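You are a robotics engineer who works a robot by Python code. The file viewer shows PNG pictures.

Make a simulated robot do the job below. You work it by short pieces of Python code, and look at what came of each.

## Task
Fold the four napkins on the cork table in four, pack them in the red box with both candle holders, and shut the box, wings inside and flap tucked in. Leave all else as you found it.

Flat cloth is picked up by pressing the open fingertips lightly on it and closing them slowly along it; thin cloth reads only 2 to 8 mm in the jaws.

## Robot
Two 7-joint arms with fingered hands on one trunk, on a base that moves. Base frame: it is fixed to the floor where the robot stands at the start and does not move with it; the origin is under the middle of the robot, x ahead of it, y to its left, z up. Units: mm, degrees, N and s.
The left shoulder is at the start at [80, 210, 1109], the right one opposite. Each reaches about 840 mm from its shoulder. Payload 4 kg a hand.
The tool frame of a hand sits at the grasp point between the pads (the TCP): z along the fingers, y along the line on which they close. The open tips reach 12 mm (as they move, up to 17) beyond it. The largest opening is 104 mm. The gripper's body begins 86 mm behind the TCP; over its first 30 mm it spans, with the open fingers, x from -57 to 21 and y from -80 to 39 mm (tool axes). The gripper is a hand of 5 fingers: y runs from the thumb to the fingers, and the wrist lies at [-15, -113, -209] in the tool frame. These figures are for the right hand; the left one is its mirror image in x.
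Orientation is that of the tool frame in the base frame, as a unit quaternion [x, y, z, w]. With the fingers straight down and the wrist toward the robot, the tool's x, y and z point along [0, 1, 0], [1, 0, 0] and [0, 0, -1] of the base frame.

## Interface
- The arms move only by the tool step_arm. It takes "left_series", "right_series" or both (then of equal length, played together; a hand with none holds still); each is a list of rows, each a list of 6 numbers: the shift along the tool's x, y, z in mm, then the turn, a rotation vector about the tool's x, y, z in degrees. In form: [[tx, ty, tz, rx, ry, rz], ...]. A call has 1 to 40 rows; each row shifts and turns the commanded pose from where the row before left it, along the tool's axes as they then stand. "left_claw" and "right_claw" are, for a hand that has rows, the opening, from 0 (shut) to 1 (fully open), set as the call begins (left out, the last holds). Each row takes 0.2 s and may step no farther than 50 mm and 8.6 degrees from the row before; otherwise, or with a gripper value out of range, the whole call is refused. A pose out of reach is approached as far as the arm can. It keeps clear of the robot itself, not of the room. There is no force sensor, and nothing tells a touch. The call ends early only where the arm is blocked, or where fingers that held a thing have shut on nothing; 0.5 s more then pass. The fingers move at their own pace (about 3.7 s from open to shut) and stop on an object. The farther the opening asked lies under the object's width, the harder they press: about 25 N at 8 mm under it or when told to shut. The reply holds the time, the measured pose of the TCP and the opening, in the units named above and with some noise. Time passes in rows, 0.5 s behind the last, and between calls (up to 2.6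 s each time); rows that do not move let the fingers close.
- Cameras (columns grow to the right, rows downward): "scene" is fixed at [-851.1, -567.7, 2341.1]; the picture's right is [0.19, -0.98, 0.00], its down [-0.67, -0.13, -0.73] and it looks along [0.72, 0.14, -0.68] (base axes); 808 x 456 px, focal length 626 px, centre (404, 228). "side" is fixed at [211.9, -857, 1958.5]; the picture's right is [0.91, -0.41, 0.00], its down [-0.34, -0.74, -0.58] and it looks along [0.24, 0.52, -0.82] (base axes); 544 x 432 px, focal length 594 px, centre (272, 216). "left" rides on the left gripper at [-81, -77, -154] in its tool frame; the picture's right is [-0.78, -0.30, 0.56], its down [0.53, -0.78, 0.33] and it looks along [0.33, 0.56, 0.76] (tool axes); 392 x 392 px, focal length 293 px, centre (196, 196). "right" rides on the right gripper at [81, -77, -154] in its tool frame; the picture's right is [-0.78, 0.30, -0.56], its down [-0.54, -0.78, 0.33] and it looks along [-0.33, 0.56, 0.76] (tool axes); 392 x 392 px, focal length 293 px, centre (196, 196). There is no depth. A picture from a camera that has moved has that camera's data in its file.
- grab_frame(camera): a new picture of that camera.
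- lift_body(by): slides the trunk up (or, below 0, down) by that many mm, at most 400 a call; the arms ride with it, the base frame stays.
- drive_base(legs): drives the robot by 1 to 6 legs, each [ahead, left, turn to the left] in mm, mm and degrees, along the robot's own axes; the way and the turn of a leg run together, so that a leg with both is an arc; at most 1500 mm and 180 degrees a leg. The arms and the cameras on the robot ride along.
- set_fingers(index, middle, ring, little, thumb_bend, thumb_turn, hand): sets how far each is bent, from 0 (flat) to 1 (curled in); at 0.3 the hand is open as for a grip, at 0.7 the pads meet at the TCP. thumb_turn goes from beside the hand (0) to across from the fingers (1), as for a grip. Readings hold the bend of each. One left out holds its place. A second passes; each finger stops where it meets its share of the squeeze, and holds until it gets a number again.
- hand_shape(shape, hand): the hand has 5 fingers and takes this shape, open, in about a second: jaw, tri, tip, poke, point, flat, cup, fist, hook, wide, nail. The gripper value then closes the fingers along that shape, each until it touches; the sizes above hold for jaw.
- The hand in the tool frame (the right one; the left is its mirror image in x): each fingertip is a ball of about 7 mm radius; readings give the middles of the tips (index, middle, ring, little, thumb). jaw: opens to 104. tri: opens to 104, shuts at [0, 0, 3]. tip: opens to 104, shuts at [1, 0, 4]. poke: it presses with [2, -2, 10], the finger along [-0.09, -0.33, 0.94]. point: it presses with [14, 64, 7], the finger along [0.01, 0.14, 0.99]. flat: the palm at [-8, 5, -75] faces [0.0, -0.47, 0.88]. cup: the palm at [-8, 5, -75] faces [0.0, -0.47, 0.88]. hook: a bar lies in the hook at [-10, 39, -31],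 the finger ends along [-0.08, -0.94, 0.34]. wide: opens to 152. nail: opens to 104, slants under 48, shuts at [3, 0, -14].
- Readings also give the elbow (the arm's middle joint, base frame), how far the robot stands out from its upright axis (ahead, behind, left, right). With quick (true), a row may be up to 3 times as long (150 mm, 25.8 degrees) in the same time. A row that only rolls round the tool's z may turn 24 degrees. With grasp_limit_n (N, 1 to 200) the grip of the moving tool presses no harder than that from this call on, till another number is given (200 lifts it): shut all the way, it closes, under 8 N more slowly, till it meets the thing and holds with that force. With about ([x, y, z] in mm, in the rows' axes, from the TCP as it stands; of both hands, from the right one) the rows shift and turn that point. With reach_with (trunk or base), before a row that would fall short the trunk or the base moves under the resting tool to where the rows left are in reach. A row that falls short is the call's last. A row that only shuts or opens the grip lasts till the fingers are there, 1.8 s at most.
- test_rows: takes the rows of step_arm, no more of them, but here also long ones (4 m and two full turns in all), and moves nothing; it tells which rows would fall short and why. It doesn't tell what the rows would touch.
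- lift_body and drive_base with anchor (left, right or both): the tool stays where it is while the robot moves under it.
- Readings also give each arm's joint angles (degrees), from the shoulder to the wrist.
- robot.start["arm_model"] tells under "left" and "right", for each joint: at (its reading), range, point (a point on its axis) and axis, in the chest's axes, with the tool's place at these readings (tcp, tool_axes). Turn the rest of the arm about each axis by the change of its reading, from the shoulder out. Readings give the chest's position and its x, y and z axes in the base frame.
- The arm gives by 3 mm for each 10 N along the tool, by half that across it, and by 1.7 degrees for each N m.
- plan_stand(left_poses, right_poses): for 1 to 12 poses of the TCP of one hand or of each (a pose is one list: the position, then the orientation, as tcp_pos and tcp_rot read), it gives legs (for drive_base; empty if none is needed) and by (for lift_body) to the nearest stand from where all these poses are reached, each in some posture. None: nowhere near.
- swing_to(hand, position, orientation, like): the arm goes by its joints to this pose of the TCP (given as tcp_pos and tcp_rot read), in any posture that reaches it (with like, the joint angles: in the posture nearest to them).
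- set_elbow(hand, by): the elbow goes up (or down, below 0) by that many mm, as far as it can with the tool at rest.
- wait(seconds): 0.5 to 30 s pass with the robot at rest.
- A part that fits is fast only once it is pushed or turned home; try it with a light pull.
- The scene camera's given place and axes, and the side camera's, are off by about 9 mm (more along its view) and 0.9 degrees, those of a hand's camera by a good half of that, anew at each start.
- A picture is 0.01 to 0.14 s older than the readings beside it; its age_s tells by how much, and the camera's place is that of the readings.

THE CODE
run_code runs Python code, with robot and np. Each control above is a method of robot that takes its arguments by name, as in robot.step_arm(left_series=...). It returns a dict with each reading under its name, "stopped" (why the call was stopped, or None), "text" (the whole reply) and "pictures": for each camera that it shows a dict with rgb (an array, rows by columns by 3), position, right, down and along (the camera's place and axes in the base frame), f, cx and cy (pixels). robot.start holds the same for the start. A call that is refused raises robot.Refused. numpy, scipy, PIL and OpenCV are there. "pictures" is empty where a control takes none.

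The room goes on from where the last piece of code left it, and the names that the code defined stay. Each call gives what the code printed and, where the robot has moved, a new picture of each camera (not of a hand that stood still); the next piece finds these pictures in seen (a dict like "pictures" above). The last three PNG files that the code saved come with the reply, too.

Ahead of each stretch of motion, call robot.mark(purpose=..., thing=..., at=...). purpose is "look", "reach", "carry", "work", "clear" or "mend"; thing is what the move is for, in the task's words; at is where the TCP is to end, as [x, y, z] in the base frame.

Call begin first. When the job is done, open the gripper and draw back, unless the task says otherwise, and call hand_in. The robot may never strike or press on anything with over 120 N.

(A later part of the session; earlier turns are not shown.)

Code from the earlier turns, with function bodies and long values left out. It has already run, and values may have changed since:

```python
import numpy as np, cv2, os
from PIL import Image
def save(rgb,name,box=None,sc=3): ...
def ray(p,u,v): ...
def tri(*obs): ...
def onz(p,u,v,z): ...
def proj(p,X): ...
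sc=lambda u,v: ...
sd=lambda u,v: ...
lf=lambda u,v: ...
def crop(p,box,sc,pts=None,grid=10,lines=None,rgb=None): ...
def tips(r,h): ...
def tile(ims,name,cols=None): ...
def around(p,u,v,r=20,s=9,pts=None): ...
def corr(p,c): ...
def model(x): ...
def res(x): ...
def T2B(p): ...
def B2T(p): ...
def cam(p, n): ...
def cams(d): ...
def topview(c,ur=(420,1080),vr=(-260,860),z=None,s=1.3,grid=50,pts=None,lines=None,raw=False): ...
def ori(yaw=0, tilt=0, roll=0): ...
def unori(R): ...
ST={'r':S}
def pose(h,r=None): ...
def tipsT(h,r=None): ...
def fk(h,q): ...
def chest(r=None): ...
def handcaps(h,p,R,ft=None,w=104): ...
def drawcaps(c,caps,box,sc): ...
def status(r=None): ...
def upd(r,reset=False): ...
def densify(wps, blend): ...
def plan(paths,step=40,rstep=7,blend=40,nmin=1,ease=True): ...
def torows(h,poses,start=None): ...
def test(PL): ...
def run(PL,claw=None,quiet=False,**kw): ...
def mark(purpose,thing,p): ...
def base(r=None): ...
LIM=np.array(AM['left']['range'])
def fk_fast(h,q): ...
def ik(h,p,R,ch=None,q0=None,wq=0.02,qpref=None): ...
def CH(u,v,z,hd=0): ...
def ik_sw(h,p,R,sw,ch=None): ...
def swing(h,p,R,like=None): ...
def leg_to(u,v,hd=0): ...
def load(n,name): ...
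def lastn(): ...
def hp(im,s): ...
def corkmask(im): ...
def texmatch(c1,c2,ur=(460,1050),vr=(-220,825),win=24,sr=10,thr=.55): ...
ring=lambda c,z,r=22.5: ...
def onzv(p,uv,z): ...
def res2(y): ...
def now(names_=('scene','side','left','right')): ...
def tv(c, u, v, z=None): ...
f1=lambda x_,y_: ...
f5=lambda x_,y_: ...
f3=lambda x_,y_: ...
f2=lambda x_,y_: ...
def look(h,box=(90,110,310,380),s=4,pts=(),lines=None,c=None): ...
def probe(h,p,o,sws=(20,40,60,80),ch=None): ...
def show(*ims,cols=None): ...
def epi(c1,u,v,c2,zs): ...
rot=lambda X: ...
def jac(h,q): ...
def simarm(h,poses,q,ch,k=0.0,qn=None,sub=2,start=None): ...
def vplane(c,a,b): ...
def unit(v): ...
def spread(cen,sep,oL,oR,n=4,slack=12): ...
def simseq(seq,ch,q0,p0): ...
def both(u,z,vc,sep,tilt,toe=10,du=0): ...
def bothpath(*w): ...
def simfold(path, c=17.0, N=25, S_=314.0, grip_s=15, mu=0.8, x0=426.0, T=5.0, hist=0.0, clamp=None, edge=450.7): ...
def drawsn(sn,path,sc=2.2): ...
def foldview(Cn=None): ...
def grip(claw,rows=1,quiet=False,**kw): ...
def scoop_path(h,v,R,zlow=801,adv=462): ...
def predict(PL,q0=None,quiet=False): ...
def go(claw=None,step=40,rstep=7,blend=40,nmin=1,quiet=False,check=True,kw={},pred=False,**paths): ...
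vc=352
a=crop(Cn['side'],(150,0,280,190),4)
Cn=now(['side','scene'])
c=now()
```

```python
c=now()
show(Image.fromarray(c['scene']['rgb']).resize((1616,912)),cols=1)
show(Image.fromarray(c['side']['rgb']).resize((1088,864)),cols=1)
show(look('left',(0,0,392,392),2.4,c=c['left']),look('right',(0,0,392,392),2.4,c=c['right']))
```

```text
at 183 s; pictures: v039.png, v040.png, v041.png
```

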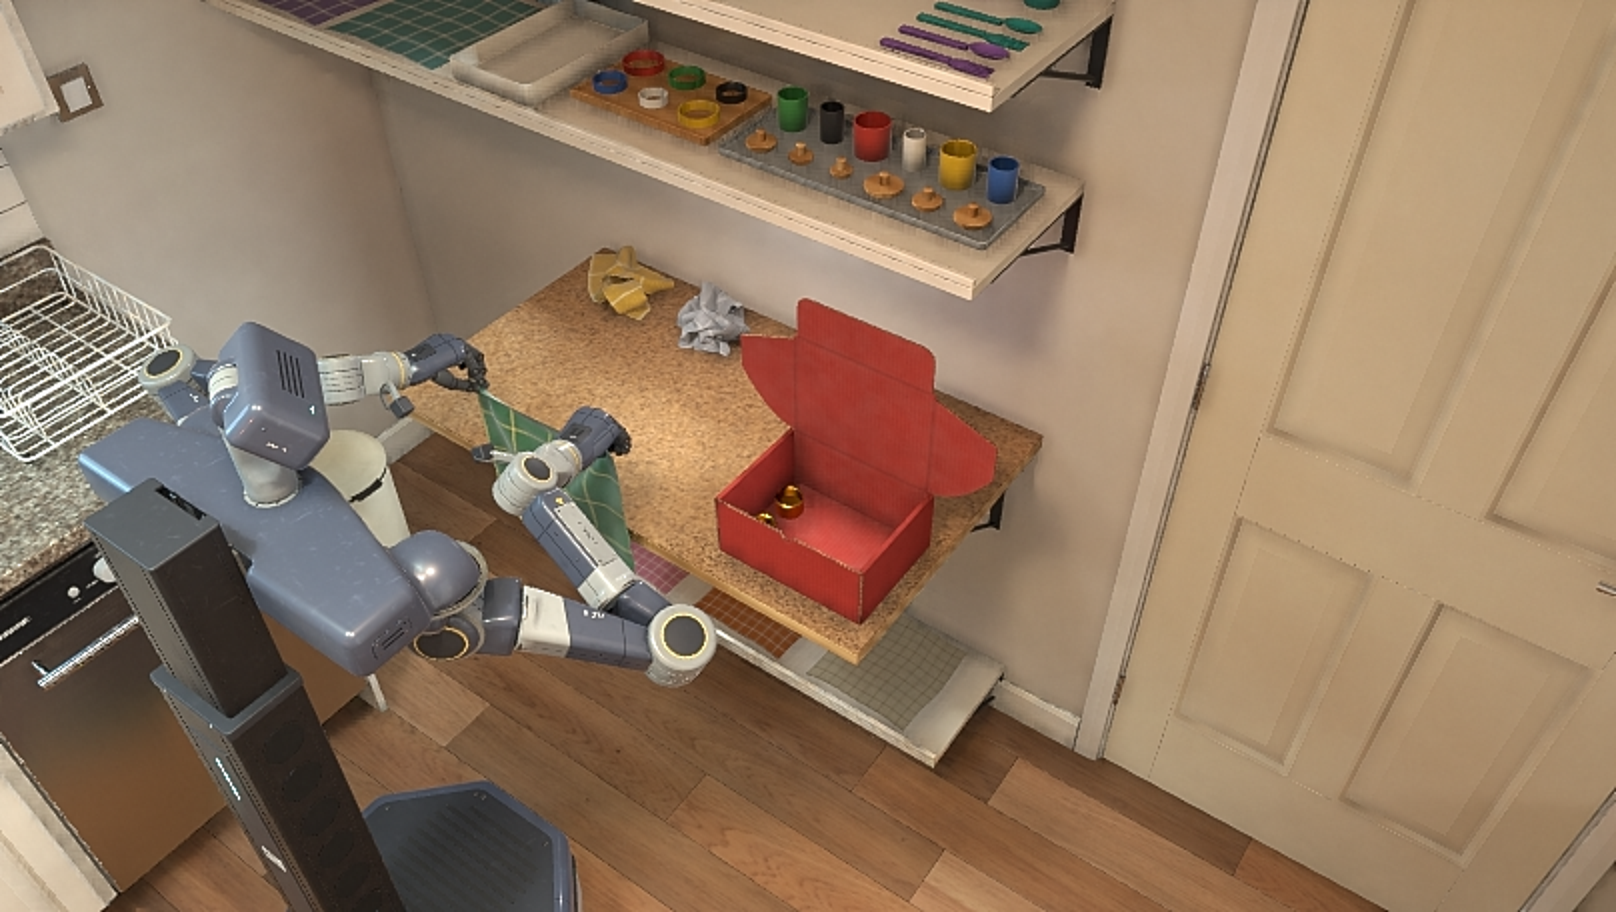

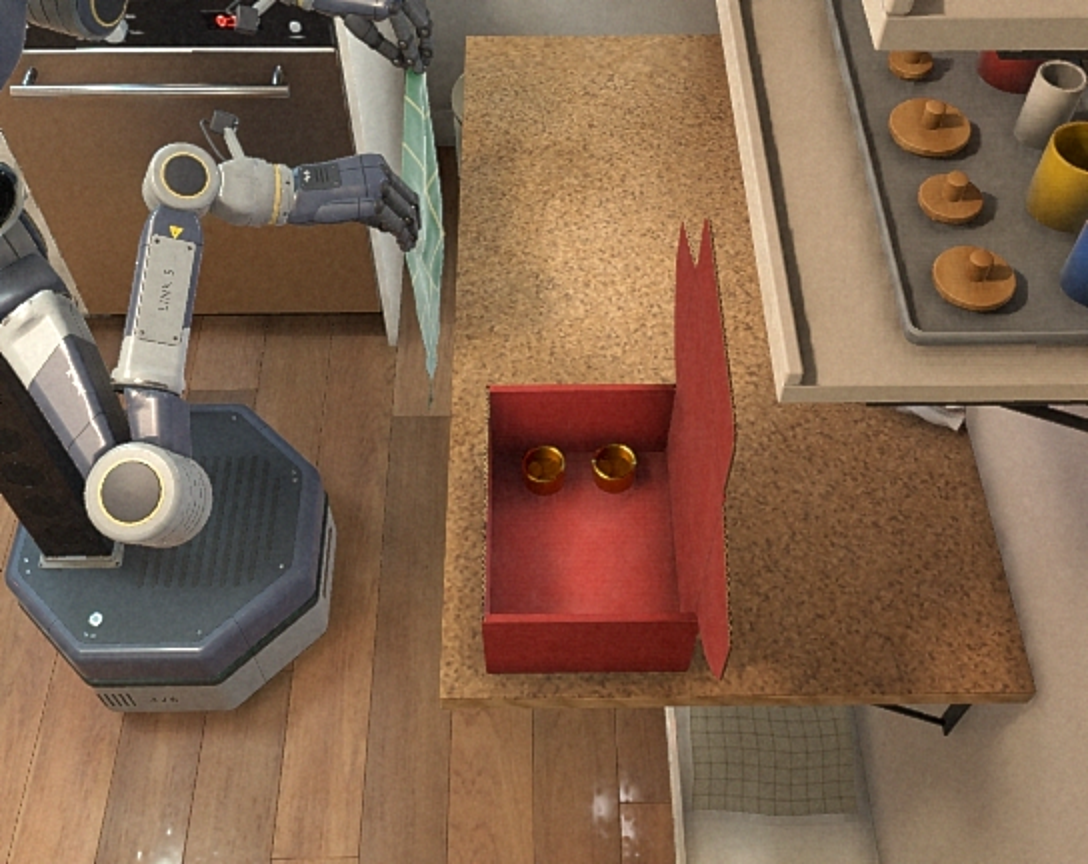

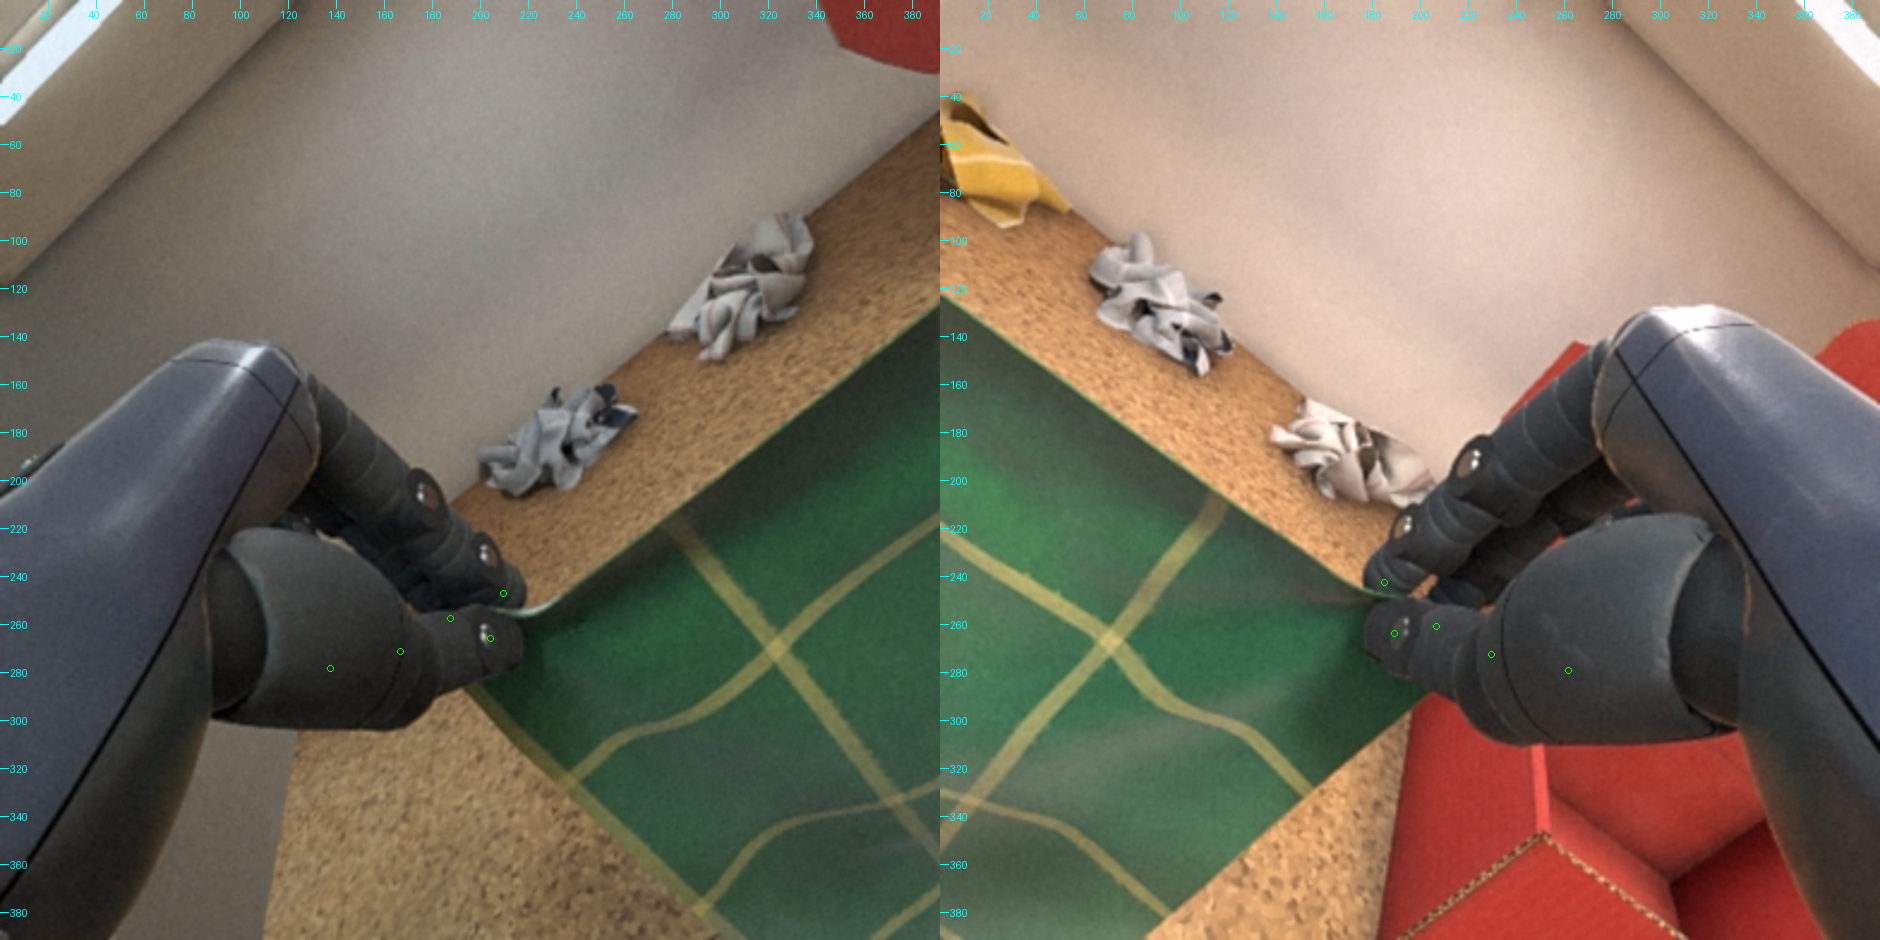

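```python
mark('work','green napkin',(708,vc,868))
go(**bothpath(both(540,925,vc,266,25,14),both(708,868,vc,266,25,14)),step=[25,22],blend=60)
Cn=foldview()
show(topview(Cn['side'],(380,760),(150,560),s=2.2),topview(Cn['scene'],(380,760),(150,560),s=2.2))
```

```text
t=188.0 stopped=None base [-72. 319.] hd 0.3 chest z 1113
  left [709.  484.2 867.5] [-13.9  25.2  -0.3] w 0.0 err [ 1.  -0.8 -0.5] elb [ 264.  687. 1065.] q [ 27  80 -96  51  57 -20  34]
  right [708.1 218.8 867.5] [13.9 24.9  0. ] w 0.0 err [ 0.1 -0.2 -0.5] elb [ 269.   -4. 1017.] q [ 21  72 -78  51  41 -29  32]
at 188 s; pictures: scene, right, left, side, v042.png, v043.png
```

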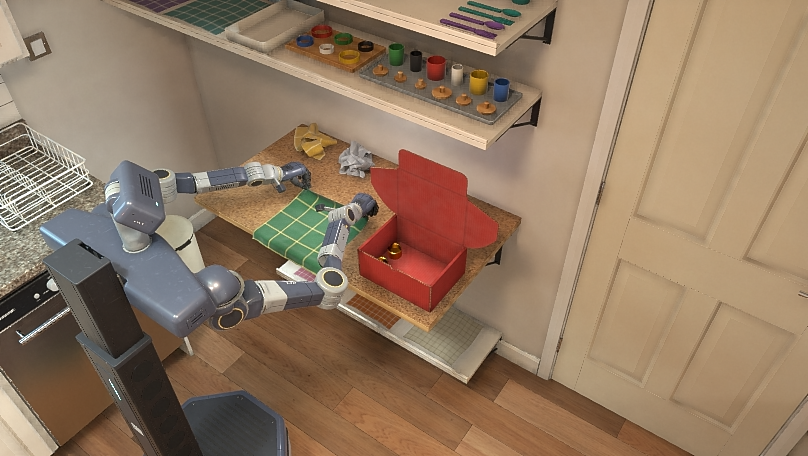

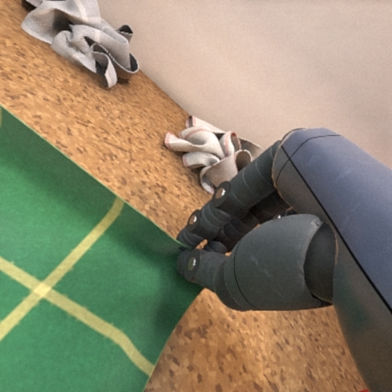

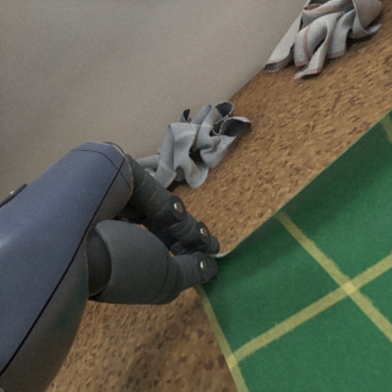

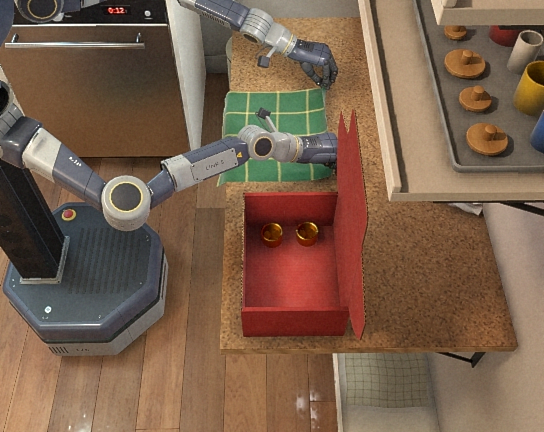

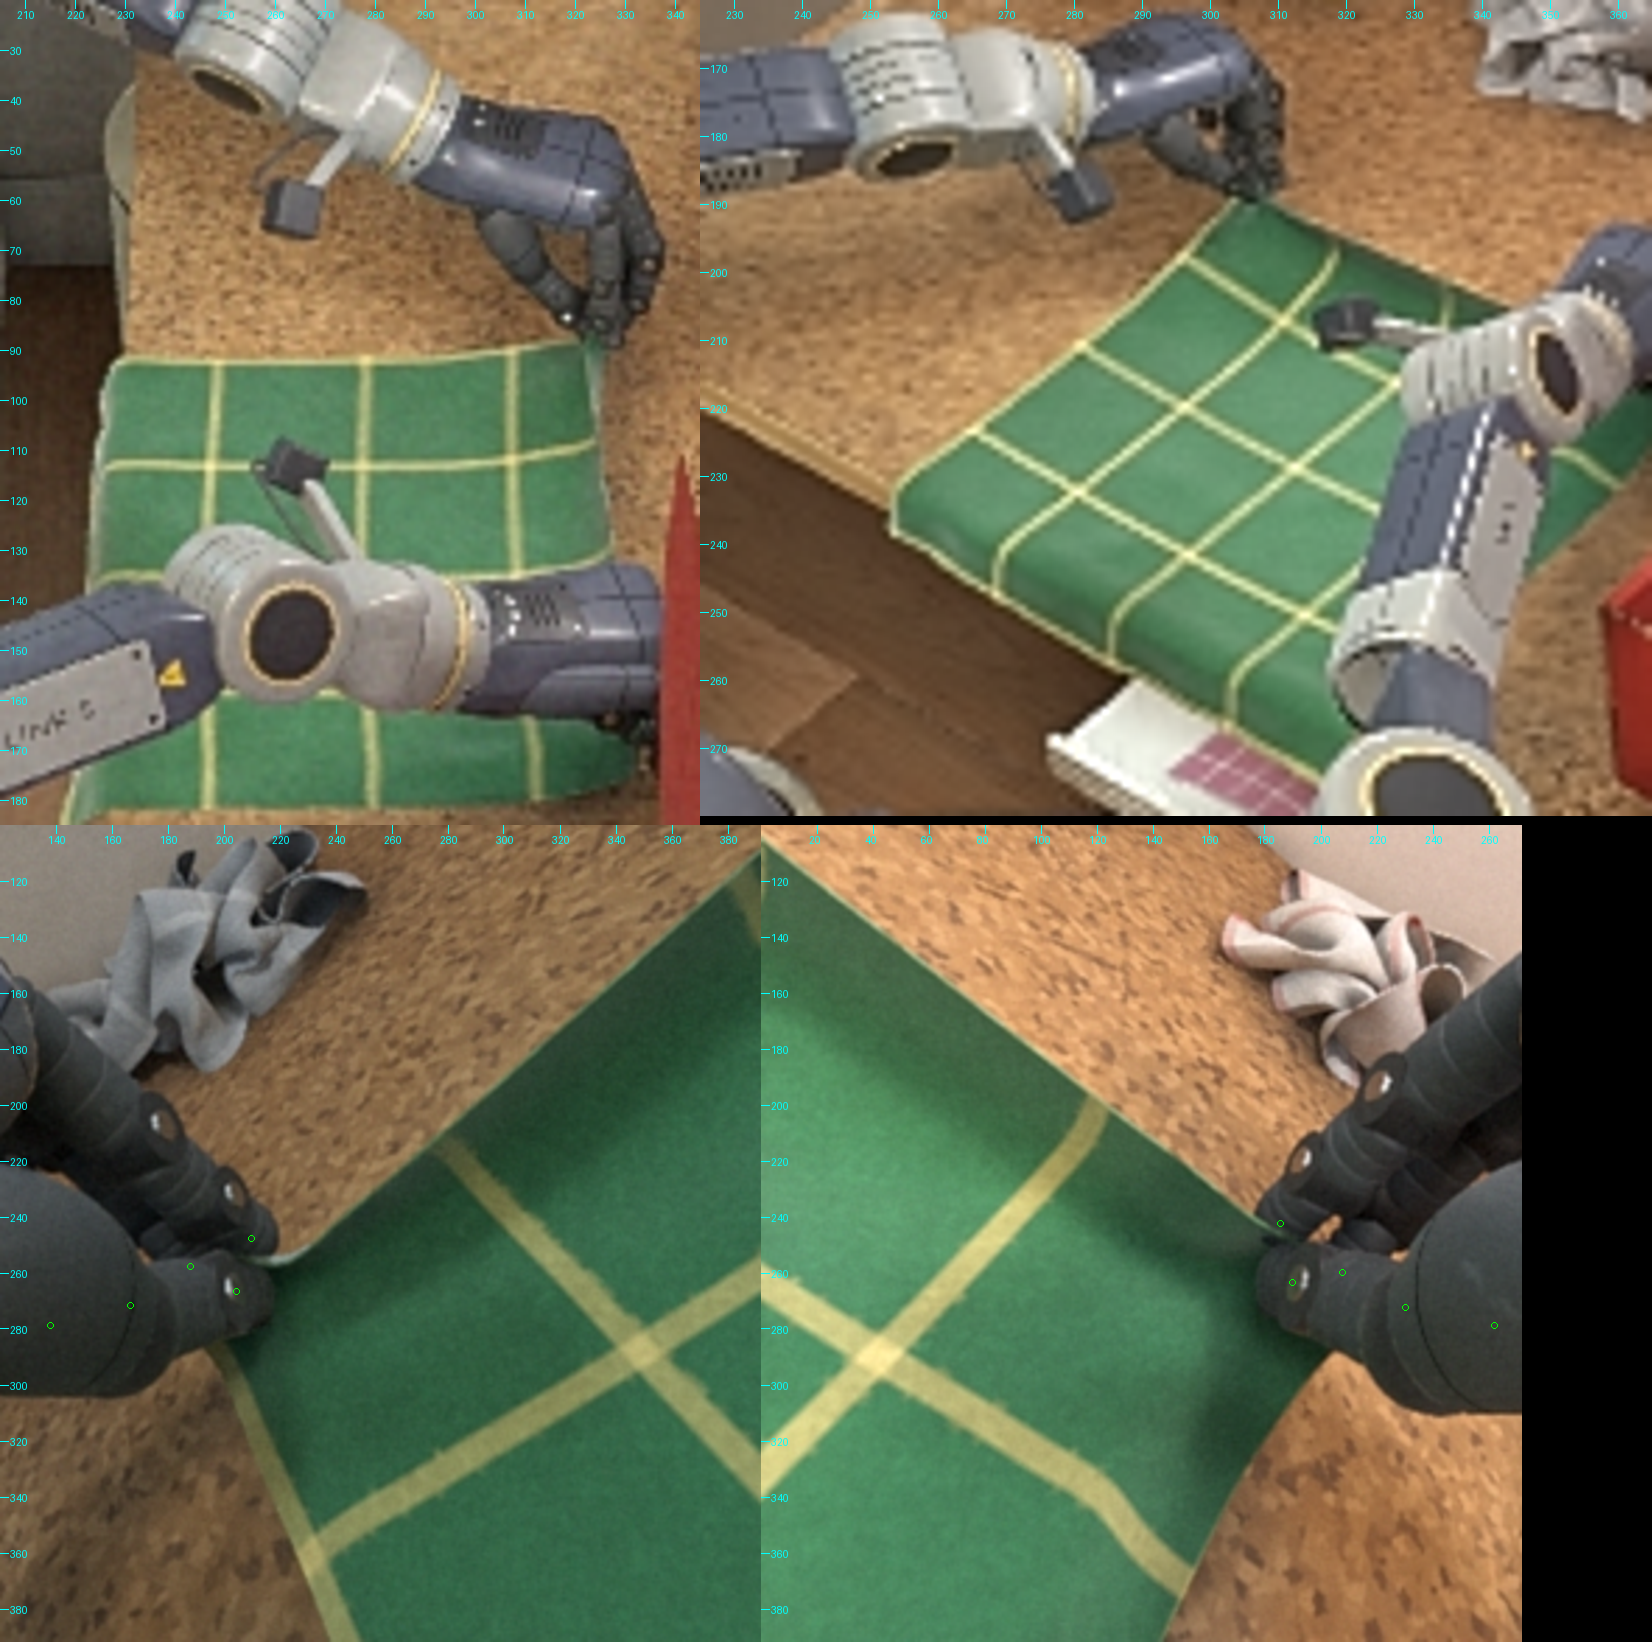

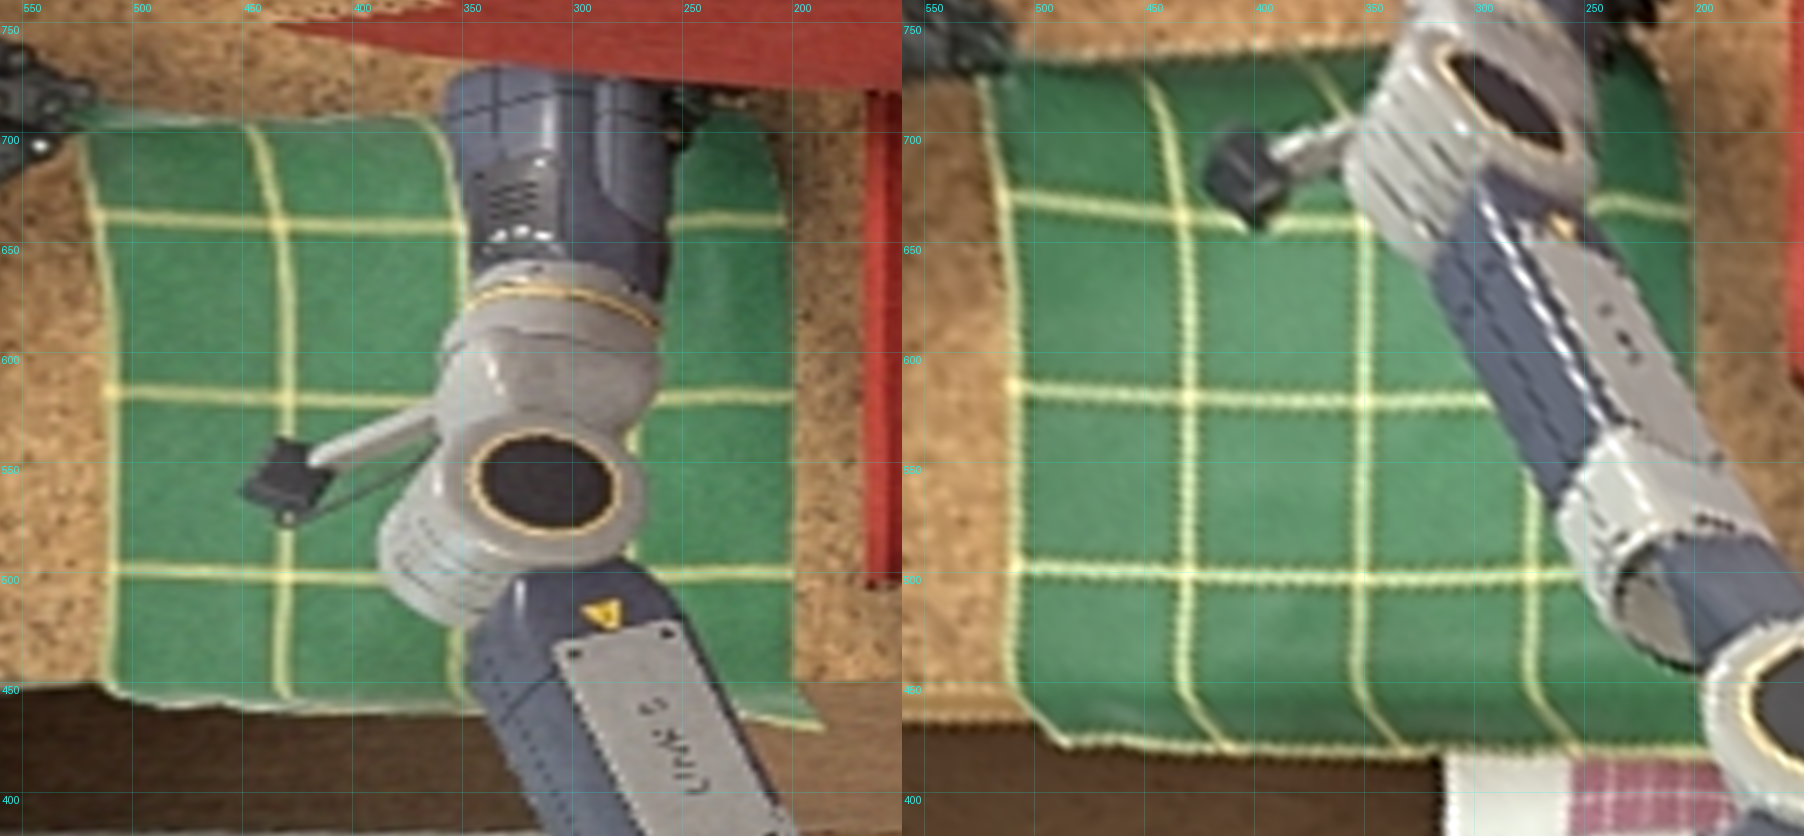

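```python
mark('work','green napkin',(500,vc,868))
go(**bothpath(both(714,872,vc,266,26,14),both(650,905,vc,266,30,13),both(570,900,vc,266,35,12),both(500,868,vc,266,38,12)),step=[10,22,22,20],blend=30)
Cn=foldview()
show(topview(Cn['side'],(380,760),(150,560),s=2.2),topview(Cn['scene'],(380,760),(150,560),s=2.2))
```

```text
t=192.0 stopped=None base [-72. 319.] hd 0.3 chest z 1113
  left [500.5 484.7 867.9] [-12.4  37.7  -0.2] w 0.0 err [ 0.5 -0.3 -0.1] elb [ 77. 754. 919.] q [ 68  49 -98 109  -4 -36  56]
  right [499. 220. 868.] [11.9 38.2  0.1] w 0.0 err [-1.  1.  0.] elb [ 93. -54. 879.] q [ 58  38 -92 109 -11 -44  51]
at 192 s; pictures: scene, right, left, side, v044.png, v045.png
```

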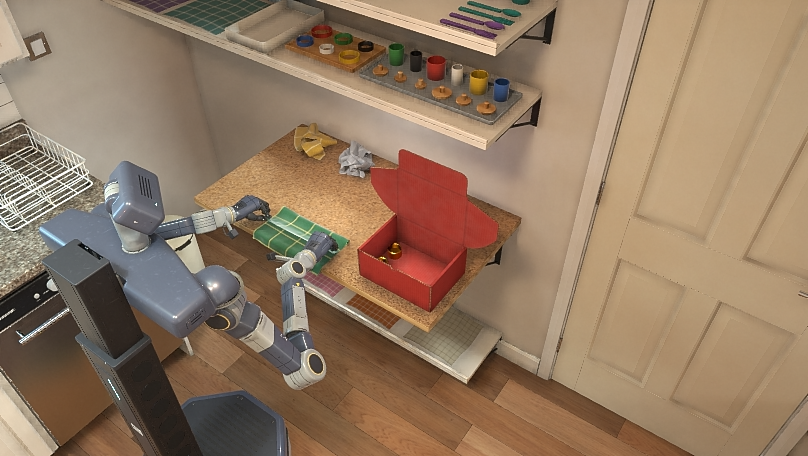

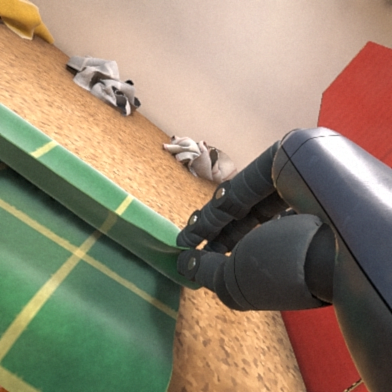

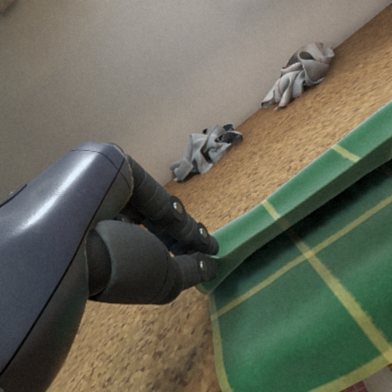

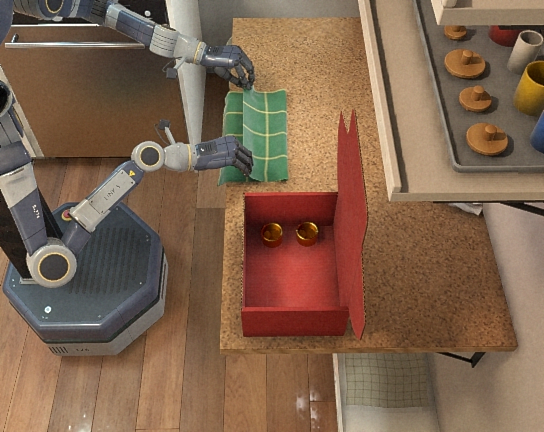

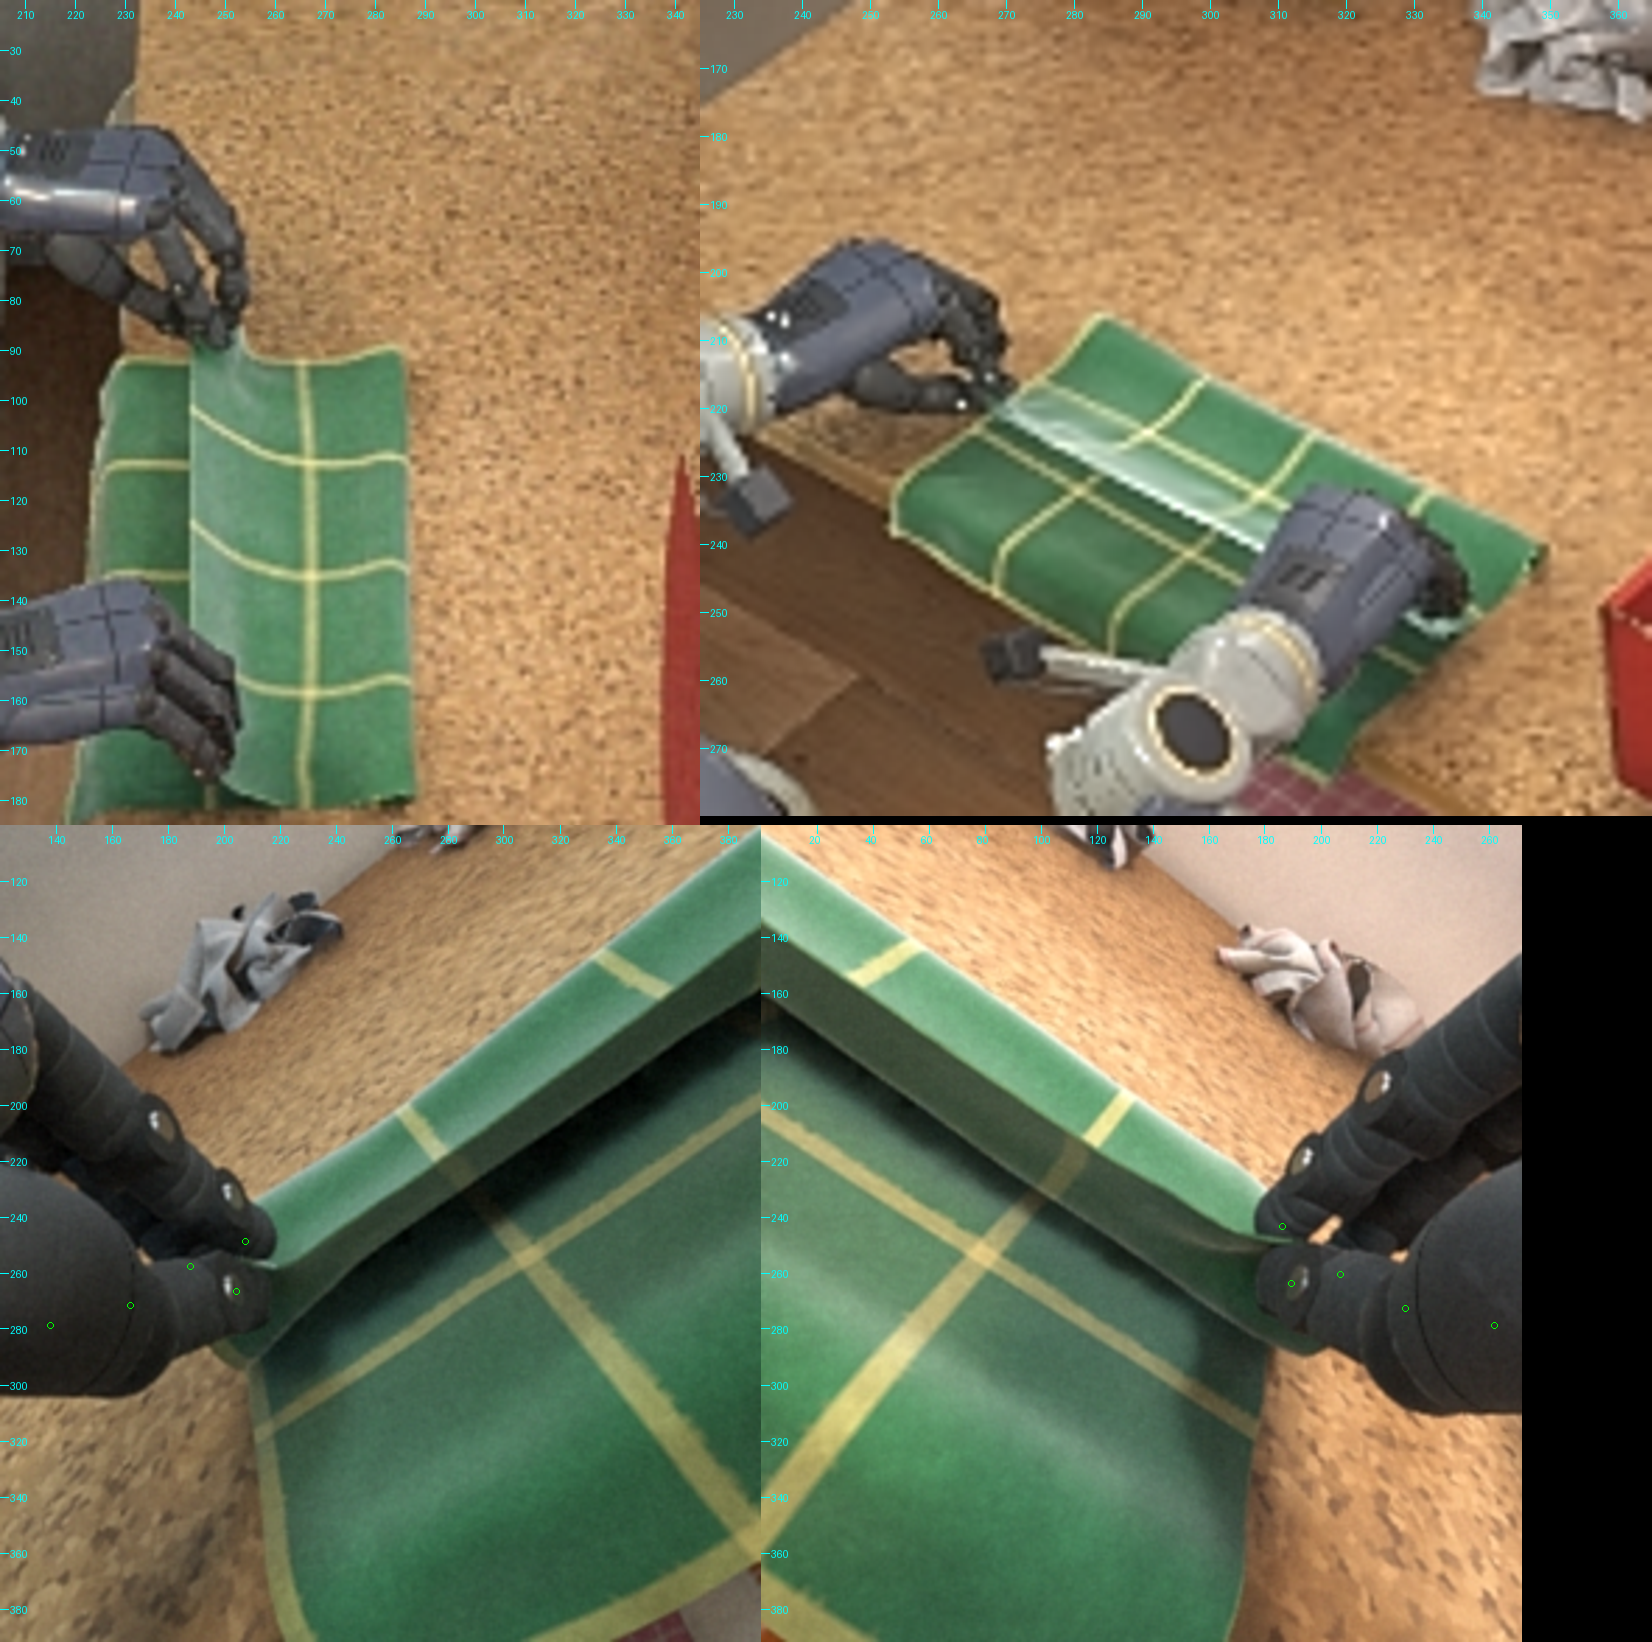

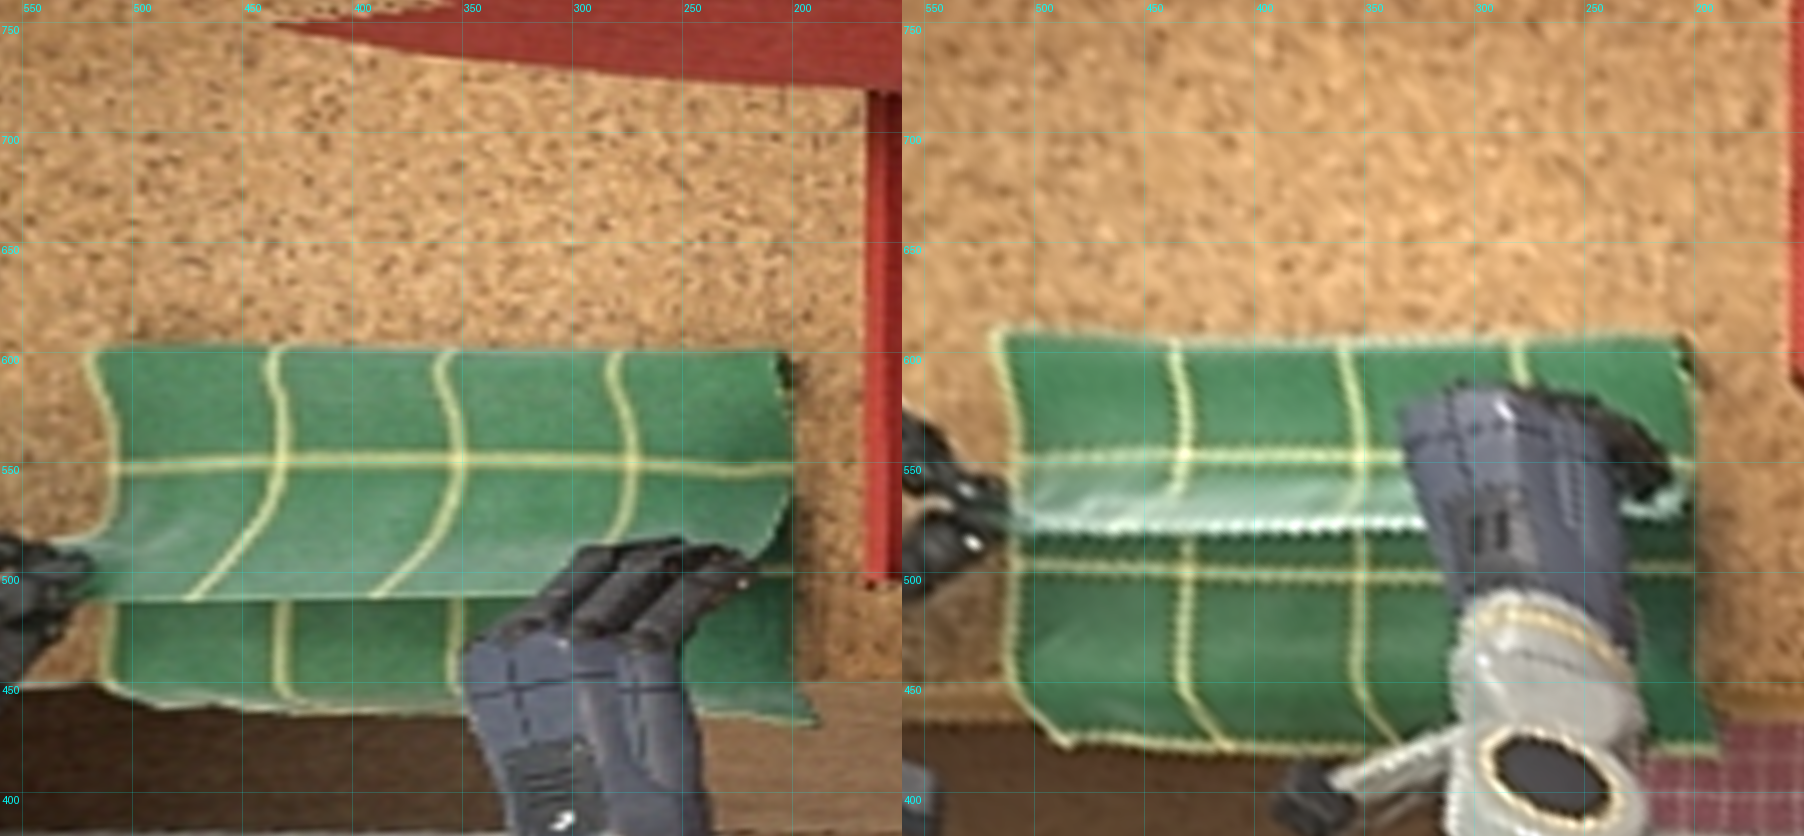

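```python
mark('work','green napkin',(434,vc,834))
PL=plan(bothpath(both(465,848,vc,266,38,12),both(434,834,vc,266,38,12)),step=[16,12],blend=20)
print(predict(PL,quiet=False))
```

```text
pred left q [  88   41 -117  116  -18  -32   56] elb [ -3. 739. 891.] counter gap 57 table/box gap 318 margins [ 19  77  30  31 146  79 116] max j6 -32 min j2 41
 pred right q [  82   31 -116  116  -24  -39   54] elb [ 16. -48. 863.] counter gap 855 table/box gap 291 margins [ 25  86  31  31 140  72 118] max j6 -39 min j2 31
{'left': array([  88.27,   40.69, -117.  ,  116.37,  -17.74,  -32.45,   55.82]), 'right': array([  81.81,   31.37, -115.99,  115.7 ,  -23.59,  -39.33,   53.59]), 'bad': np.False_}
at 192 s; pictures: none, as the robot has not moved
```

```python
go(**bothpath(both(465,848,vc,266,38,12),both(434,834,vc,266,38,12)),step=[16,12],blend=20)
Cn=foldview()
show(topview(Cn['side'],(380,660),(150,560),s=2.2),topview(Cn['scene'],(380,660),(150,560),s=2.2))
```

```text
t=193.9 stopped=None base [-72. 319.] hd 0.3 chest z 1113
  left [435.2 484.8 833.7] [-12.3  37.8  -0.1] w 0.0 err [ 1.2 -0.2 -0.3] elb [ -4. 738. 893.] q [  89   41 -117  116  -16  -32   55]
  right [433.3 219.8 833.6] [11.8 38.3  0.1] w 0.0 err [-0.7  0.8 -0.4] elb [ 15. -48. 860.] q [  82   31 -117  116  -25  -40   54]
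at 194 s; pictures: scene, right, left, side, v046.png, v047.png
```

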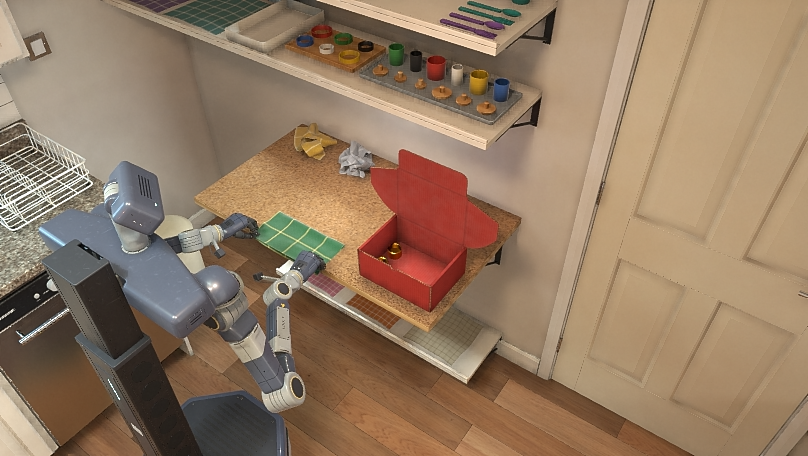

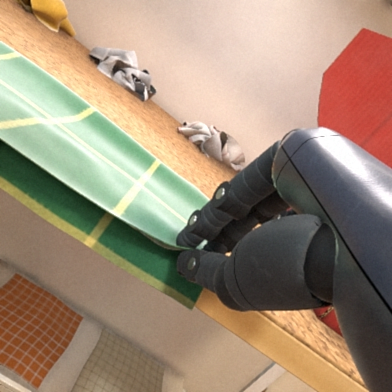

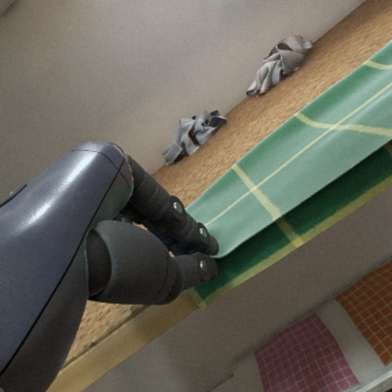

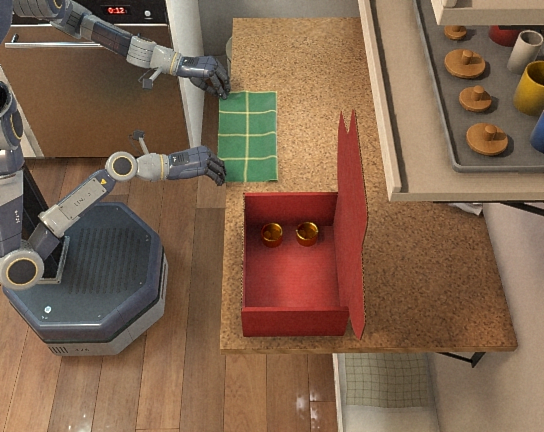

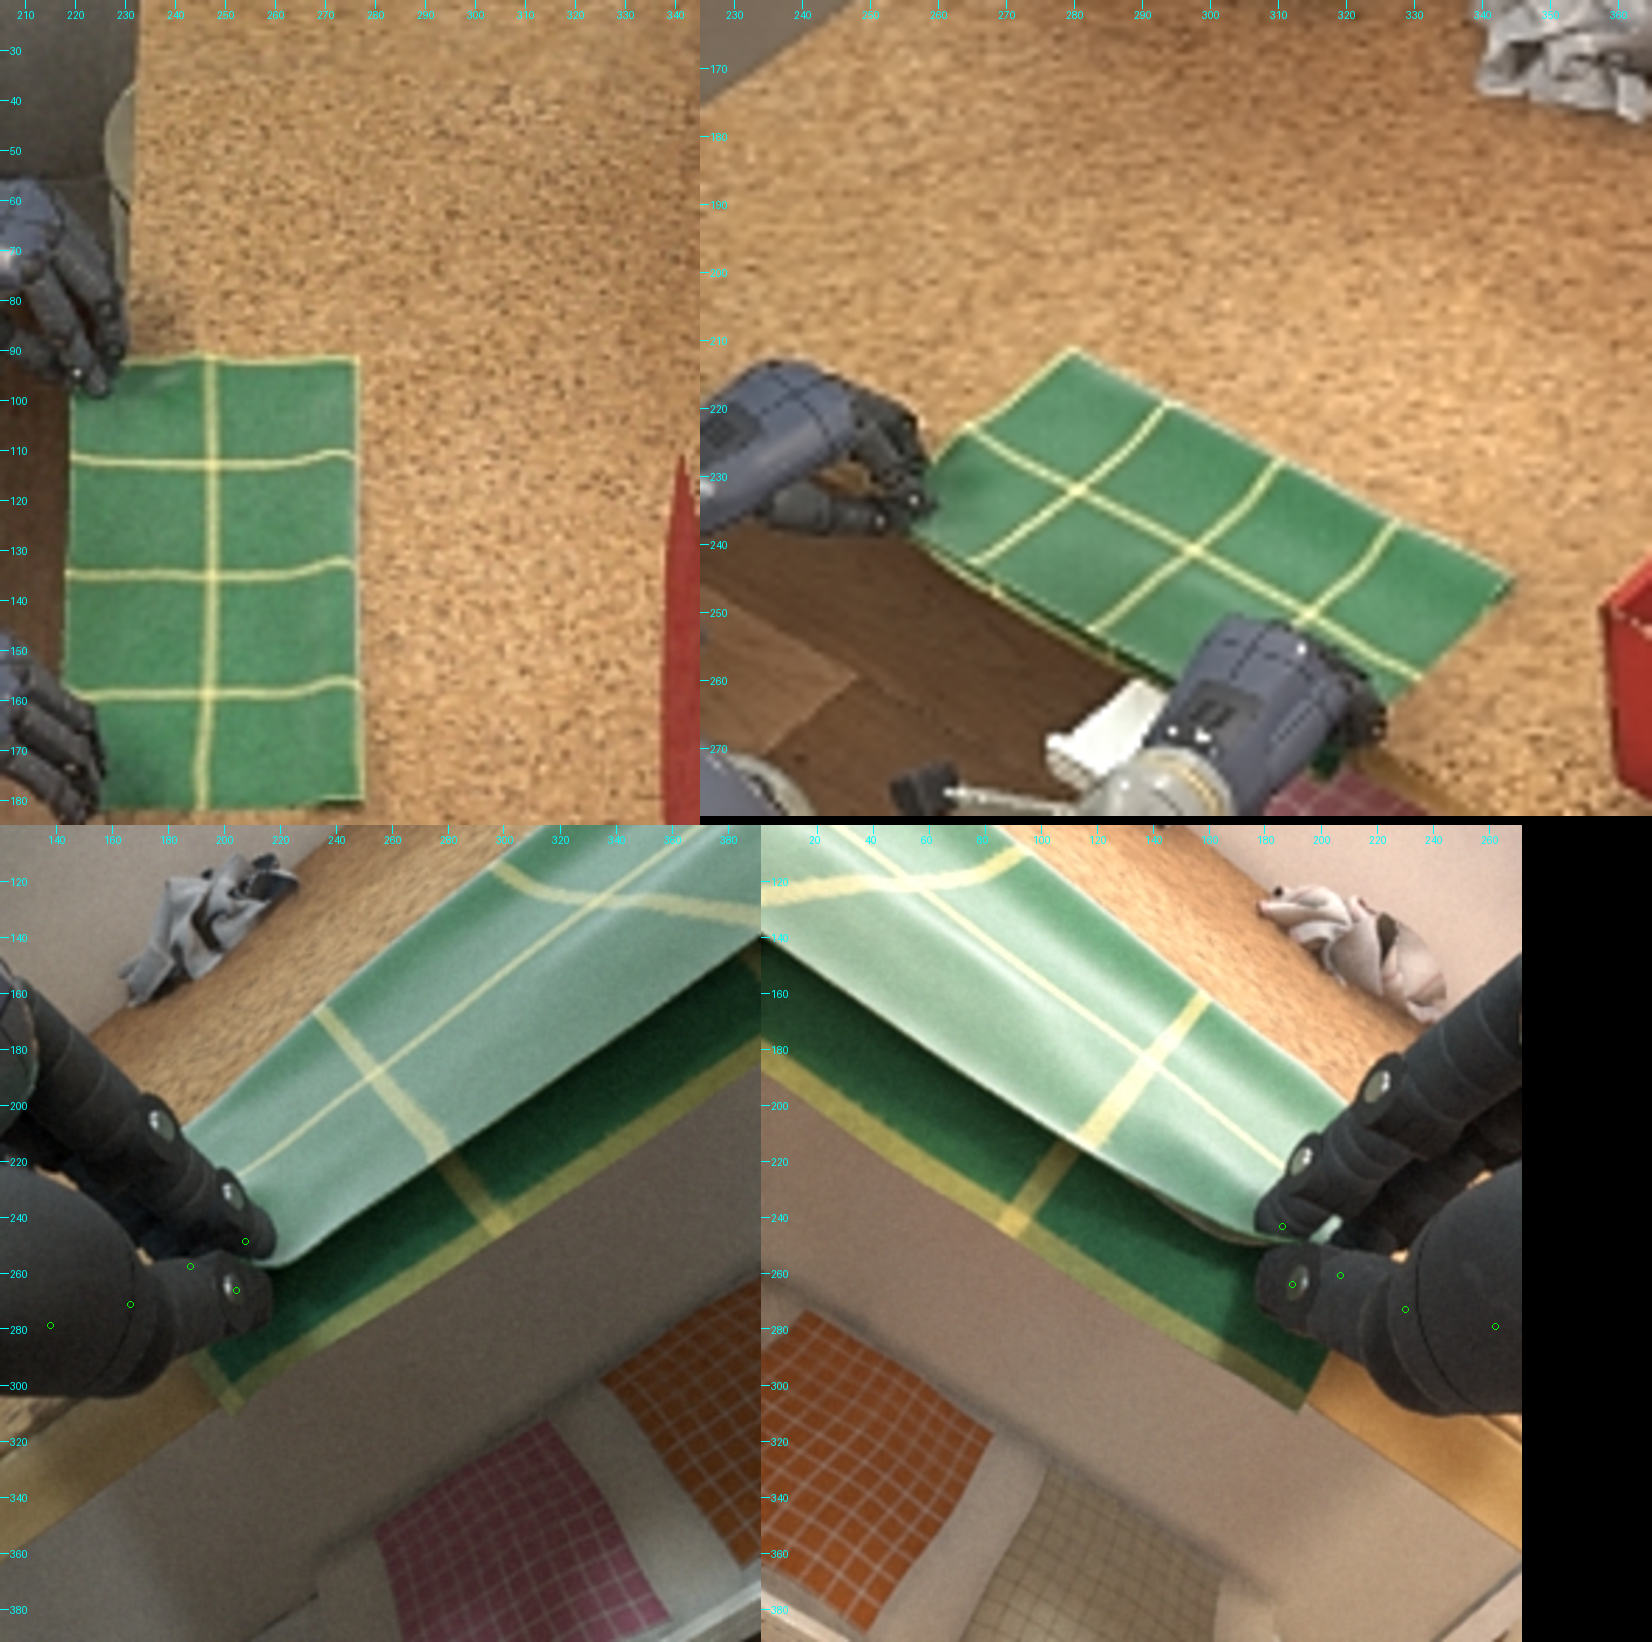

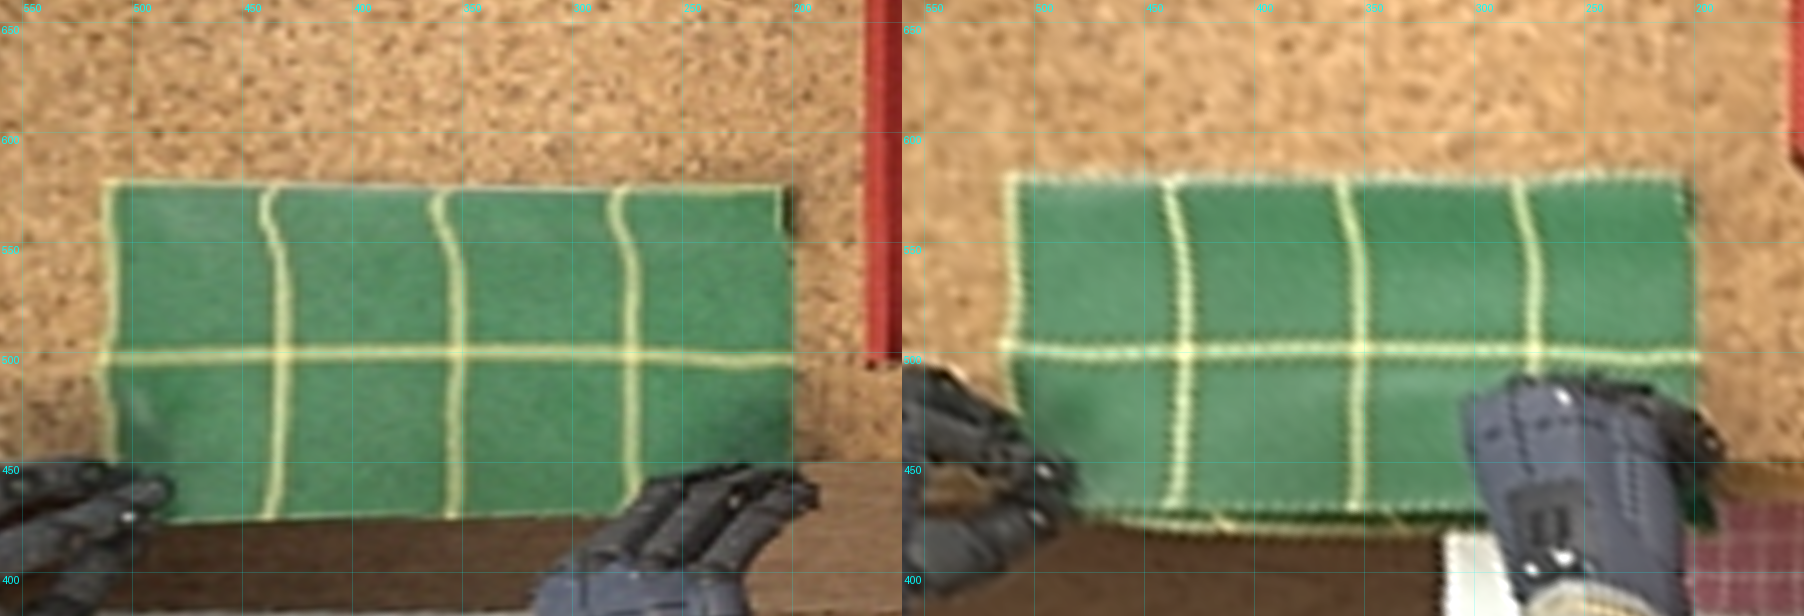

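```python
print(tri((Cn['right'],191.8,310),(Cn['scene'],318.1,274.4)))
print(tri((Cn['left'],299.6,247),(Cn['scene'],268.7,248)))
show(crop(Cn['side'],(255,165,295,195),20,grid=5),crop(Cn['scene'],(325,235,355,262),22,grid=5))
```

```text
(array([431.3, 198.8, 803.1]), [1.5, 1.5])
(array([435.5, 431.4, 793.4]), [0.6, 0.6])
at 194 s; pictures: v048.png
```

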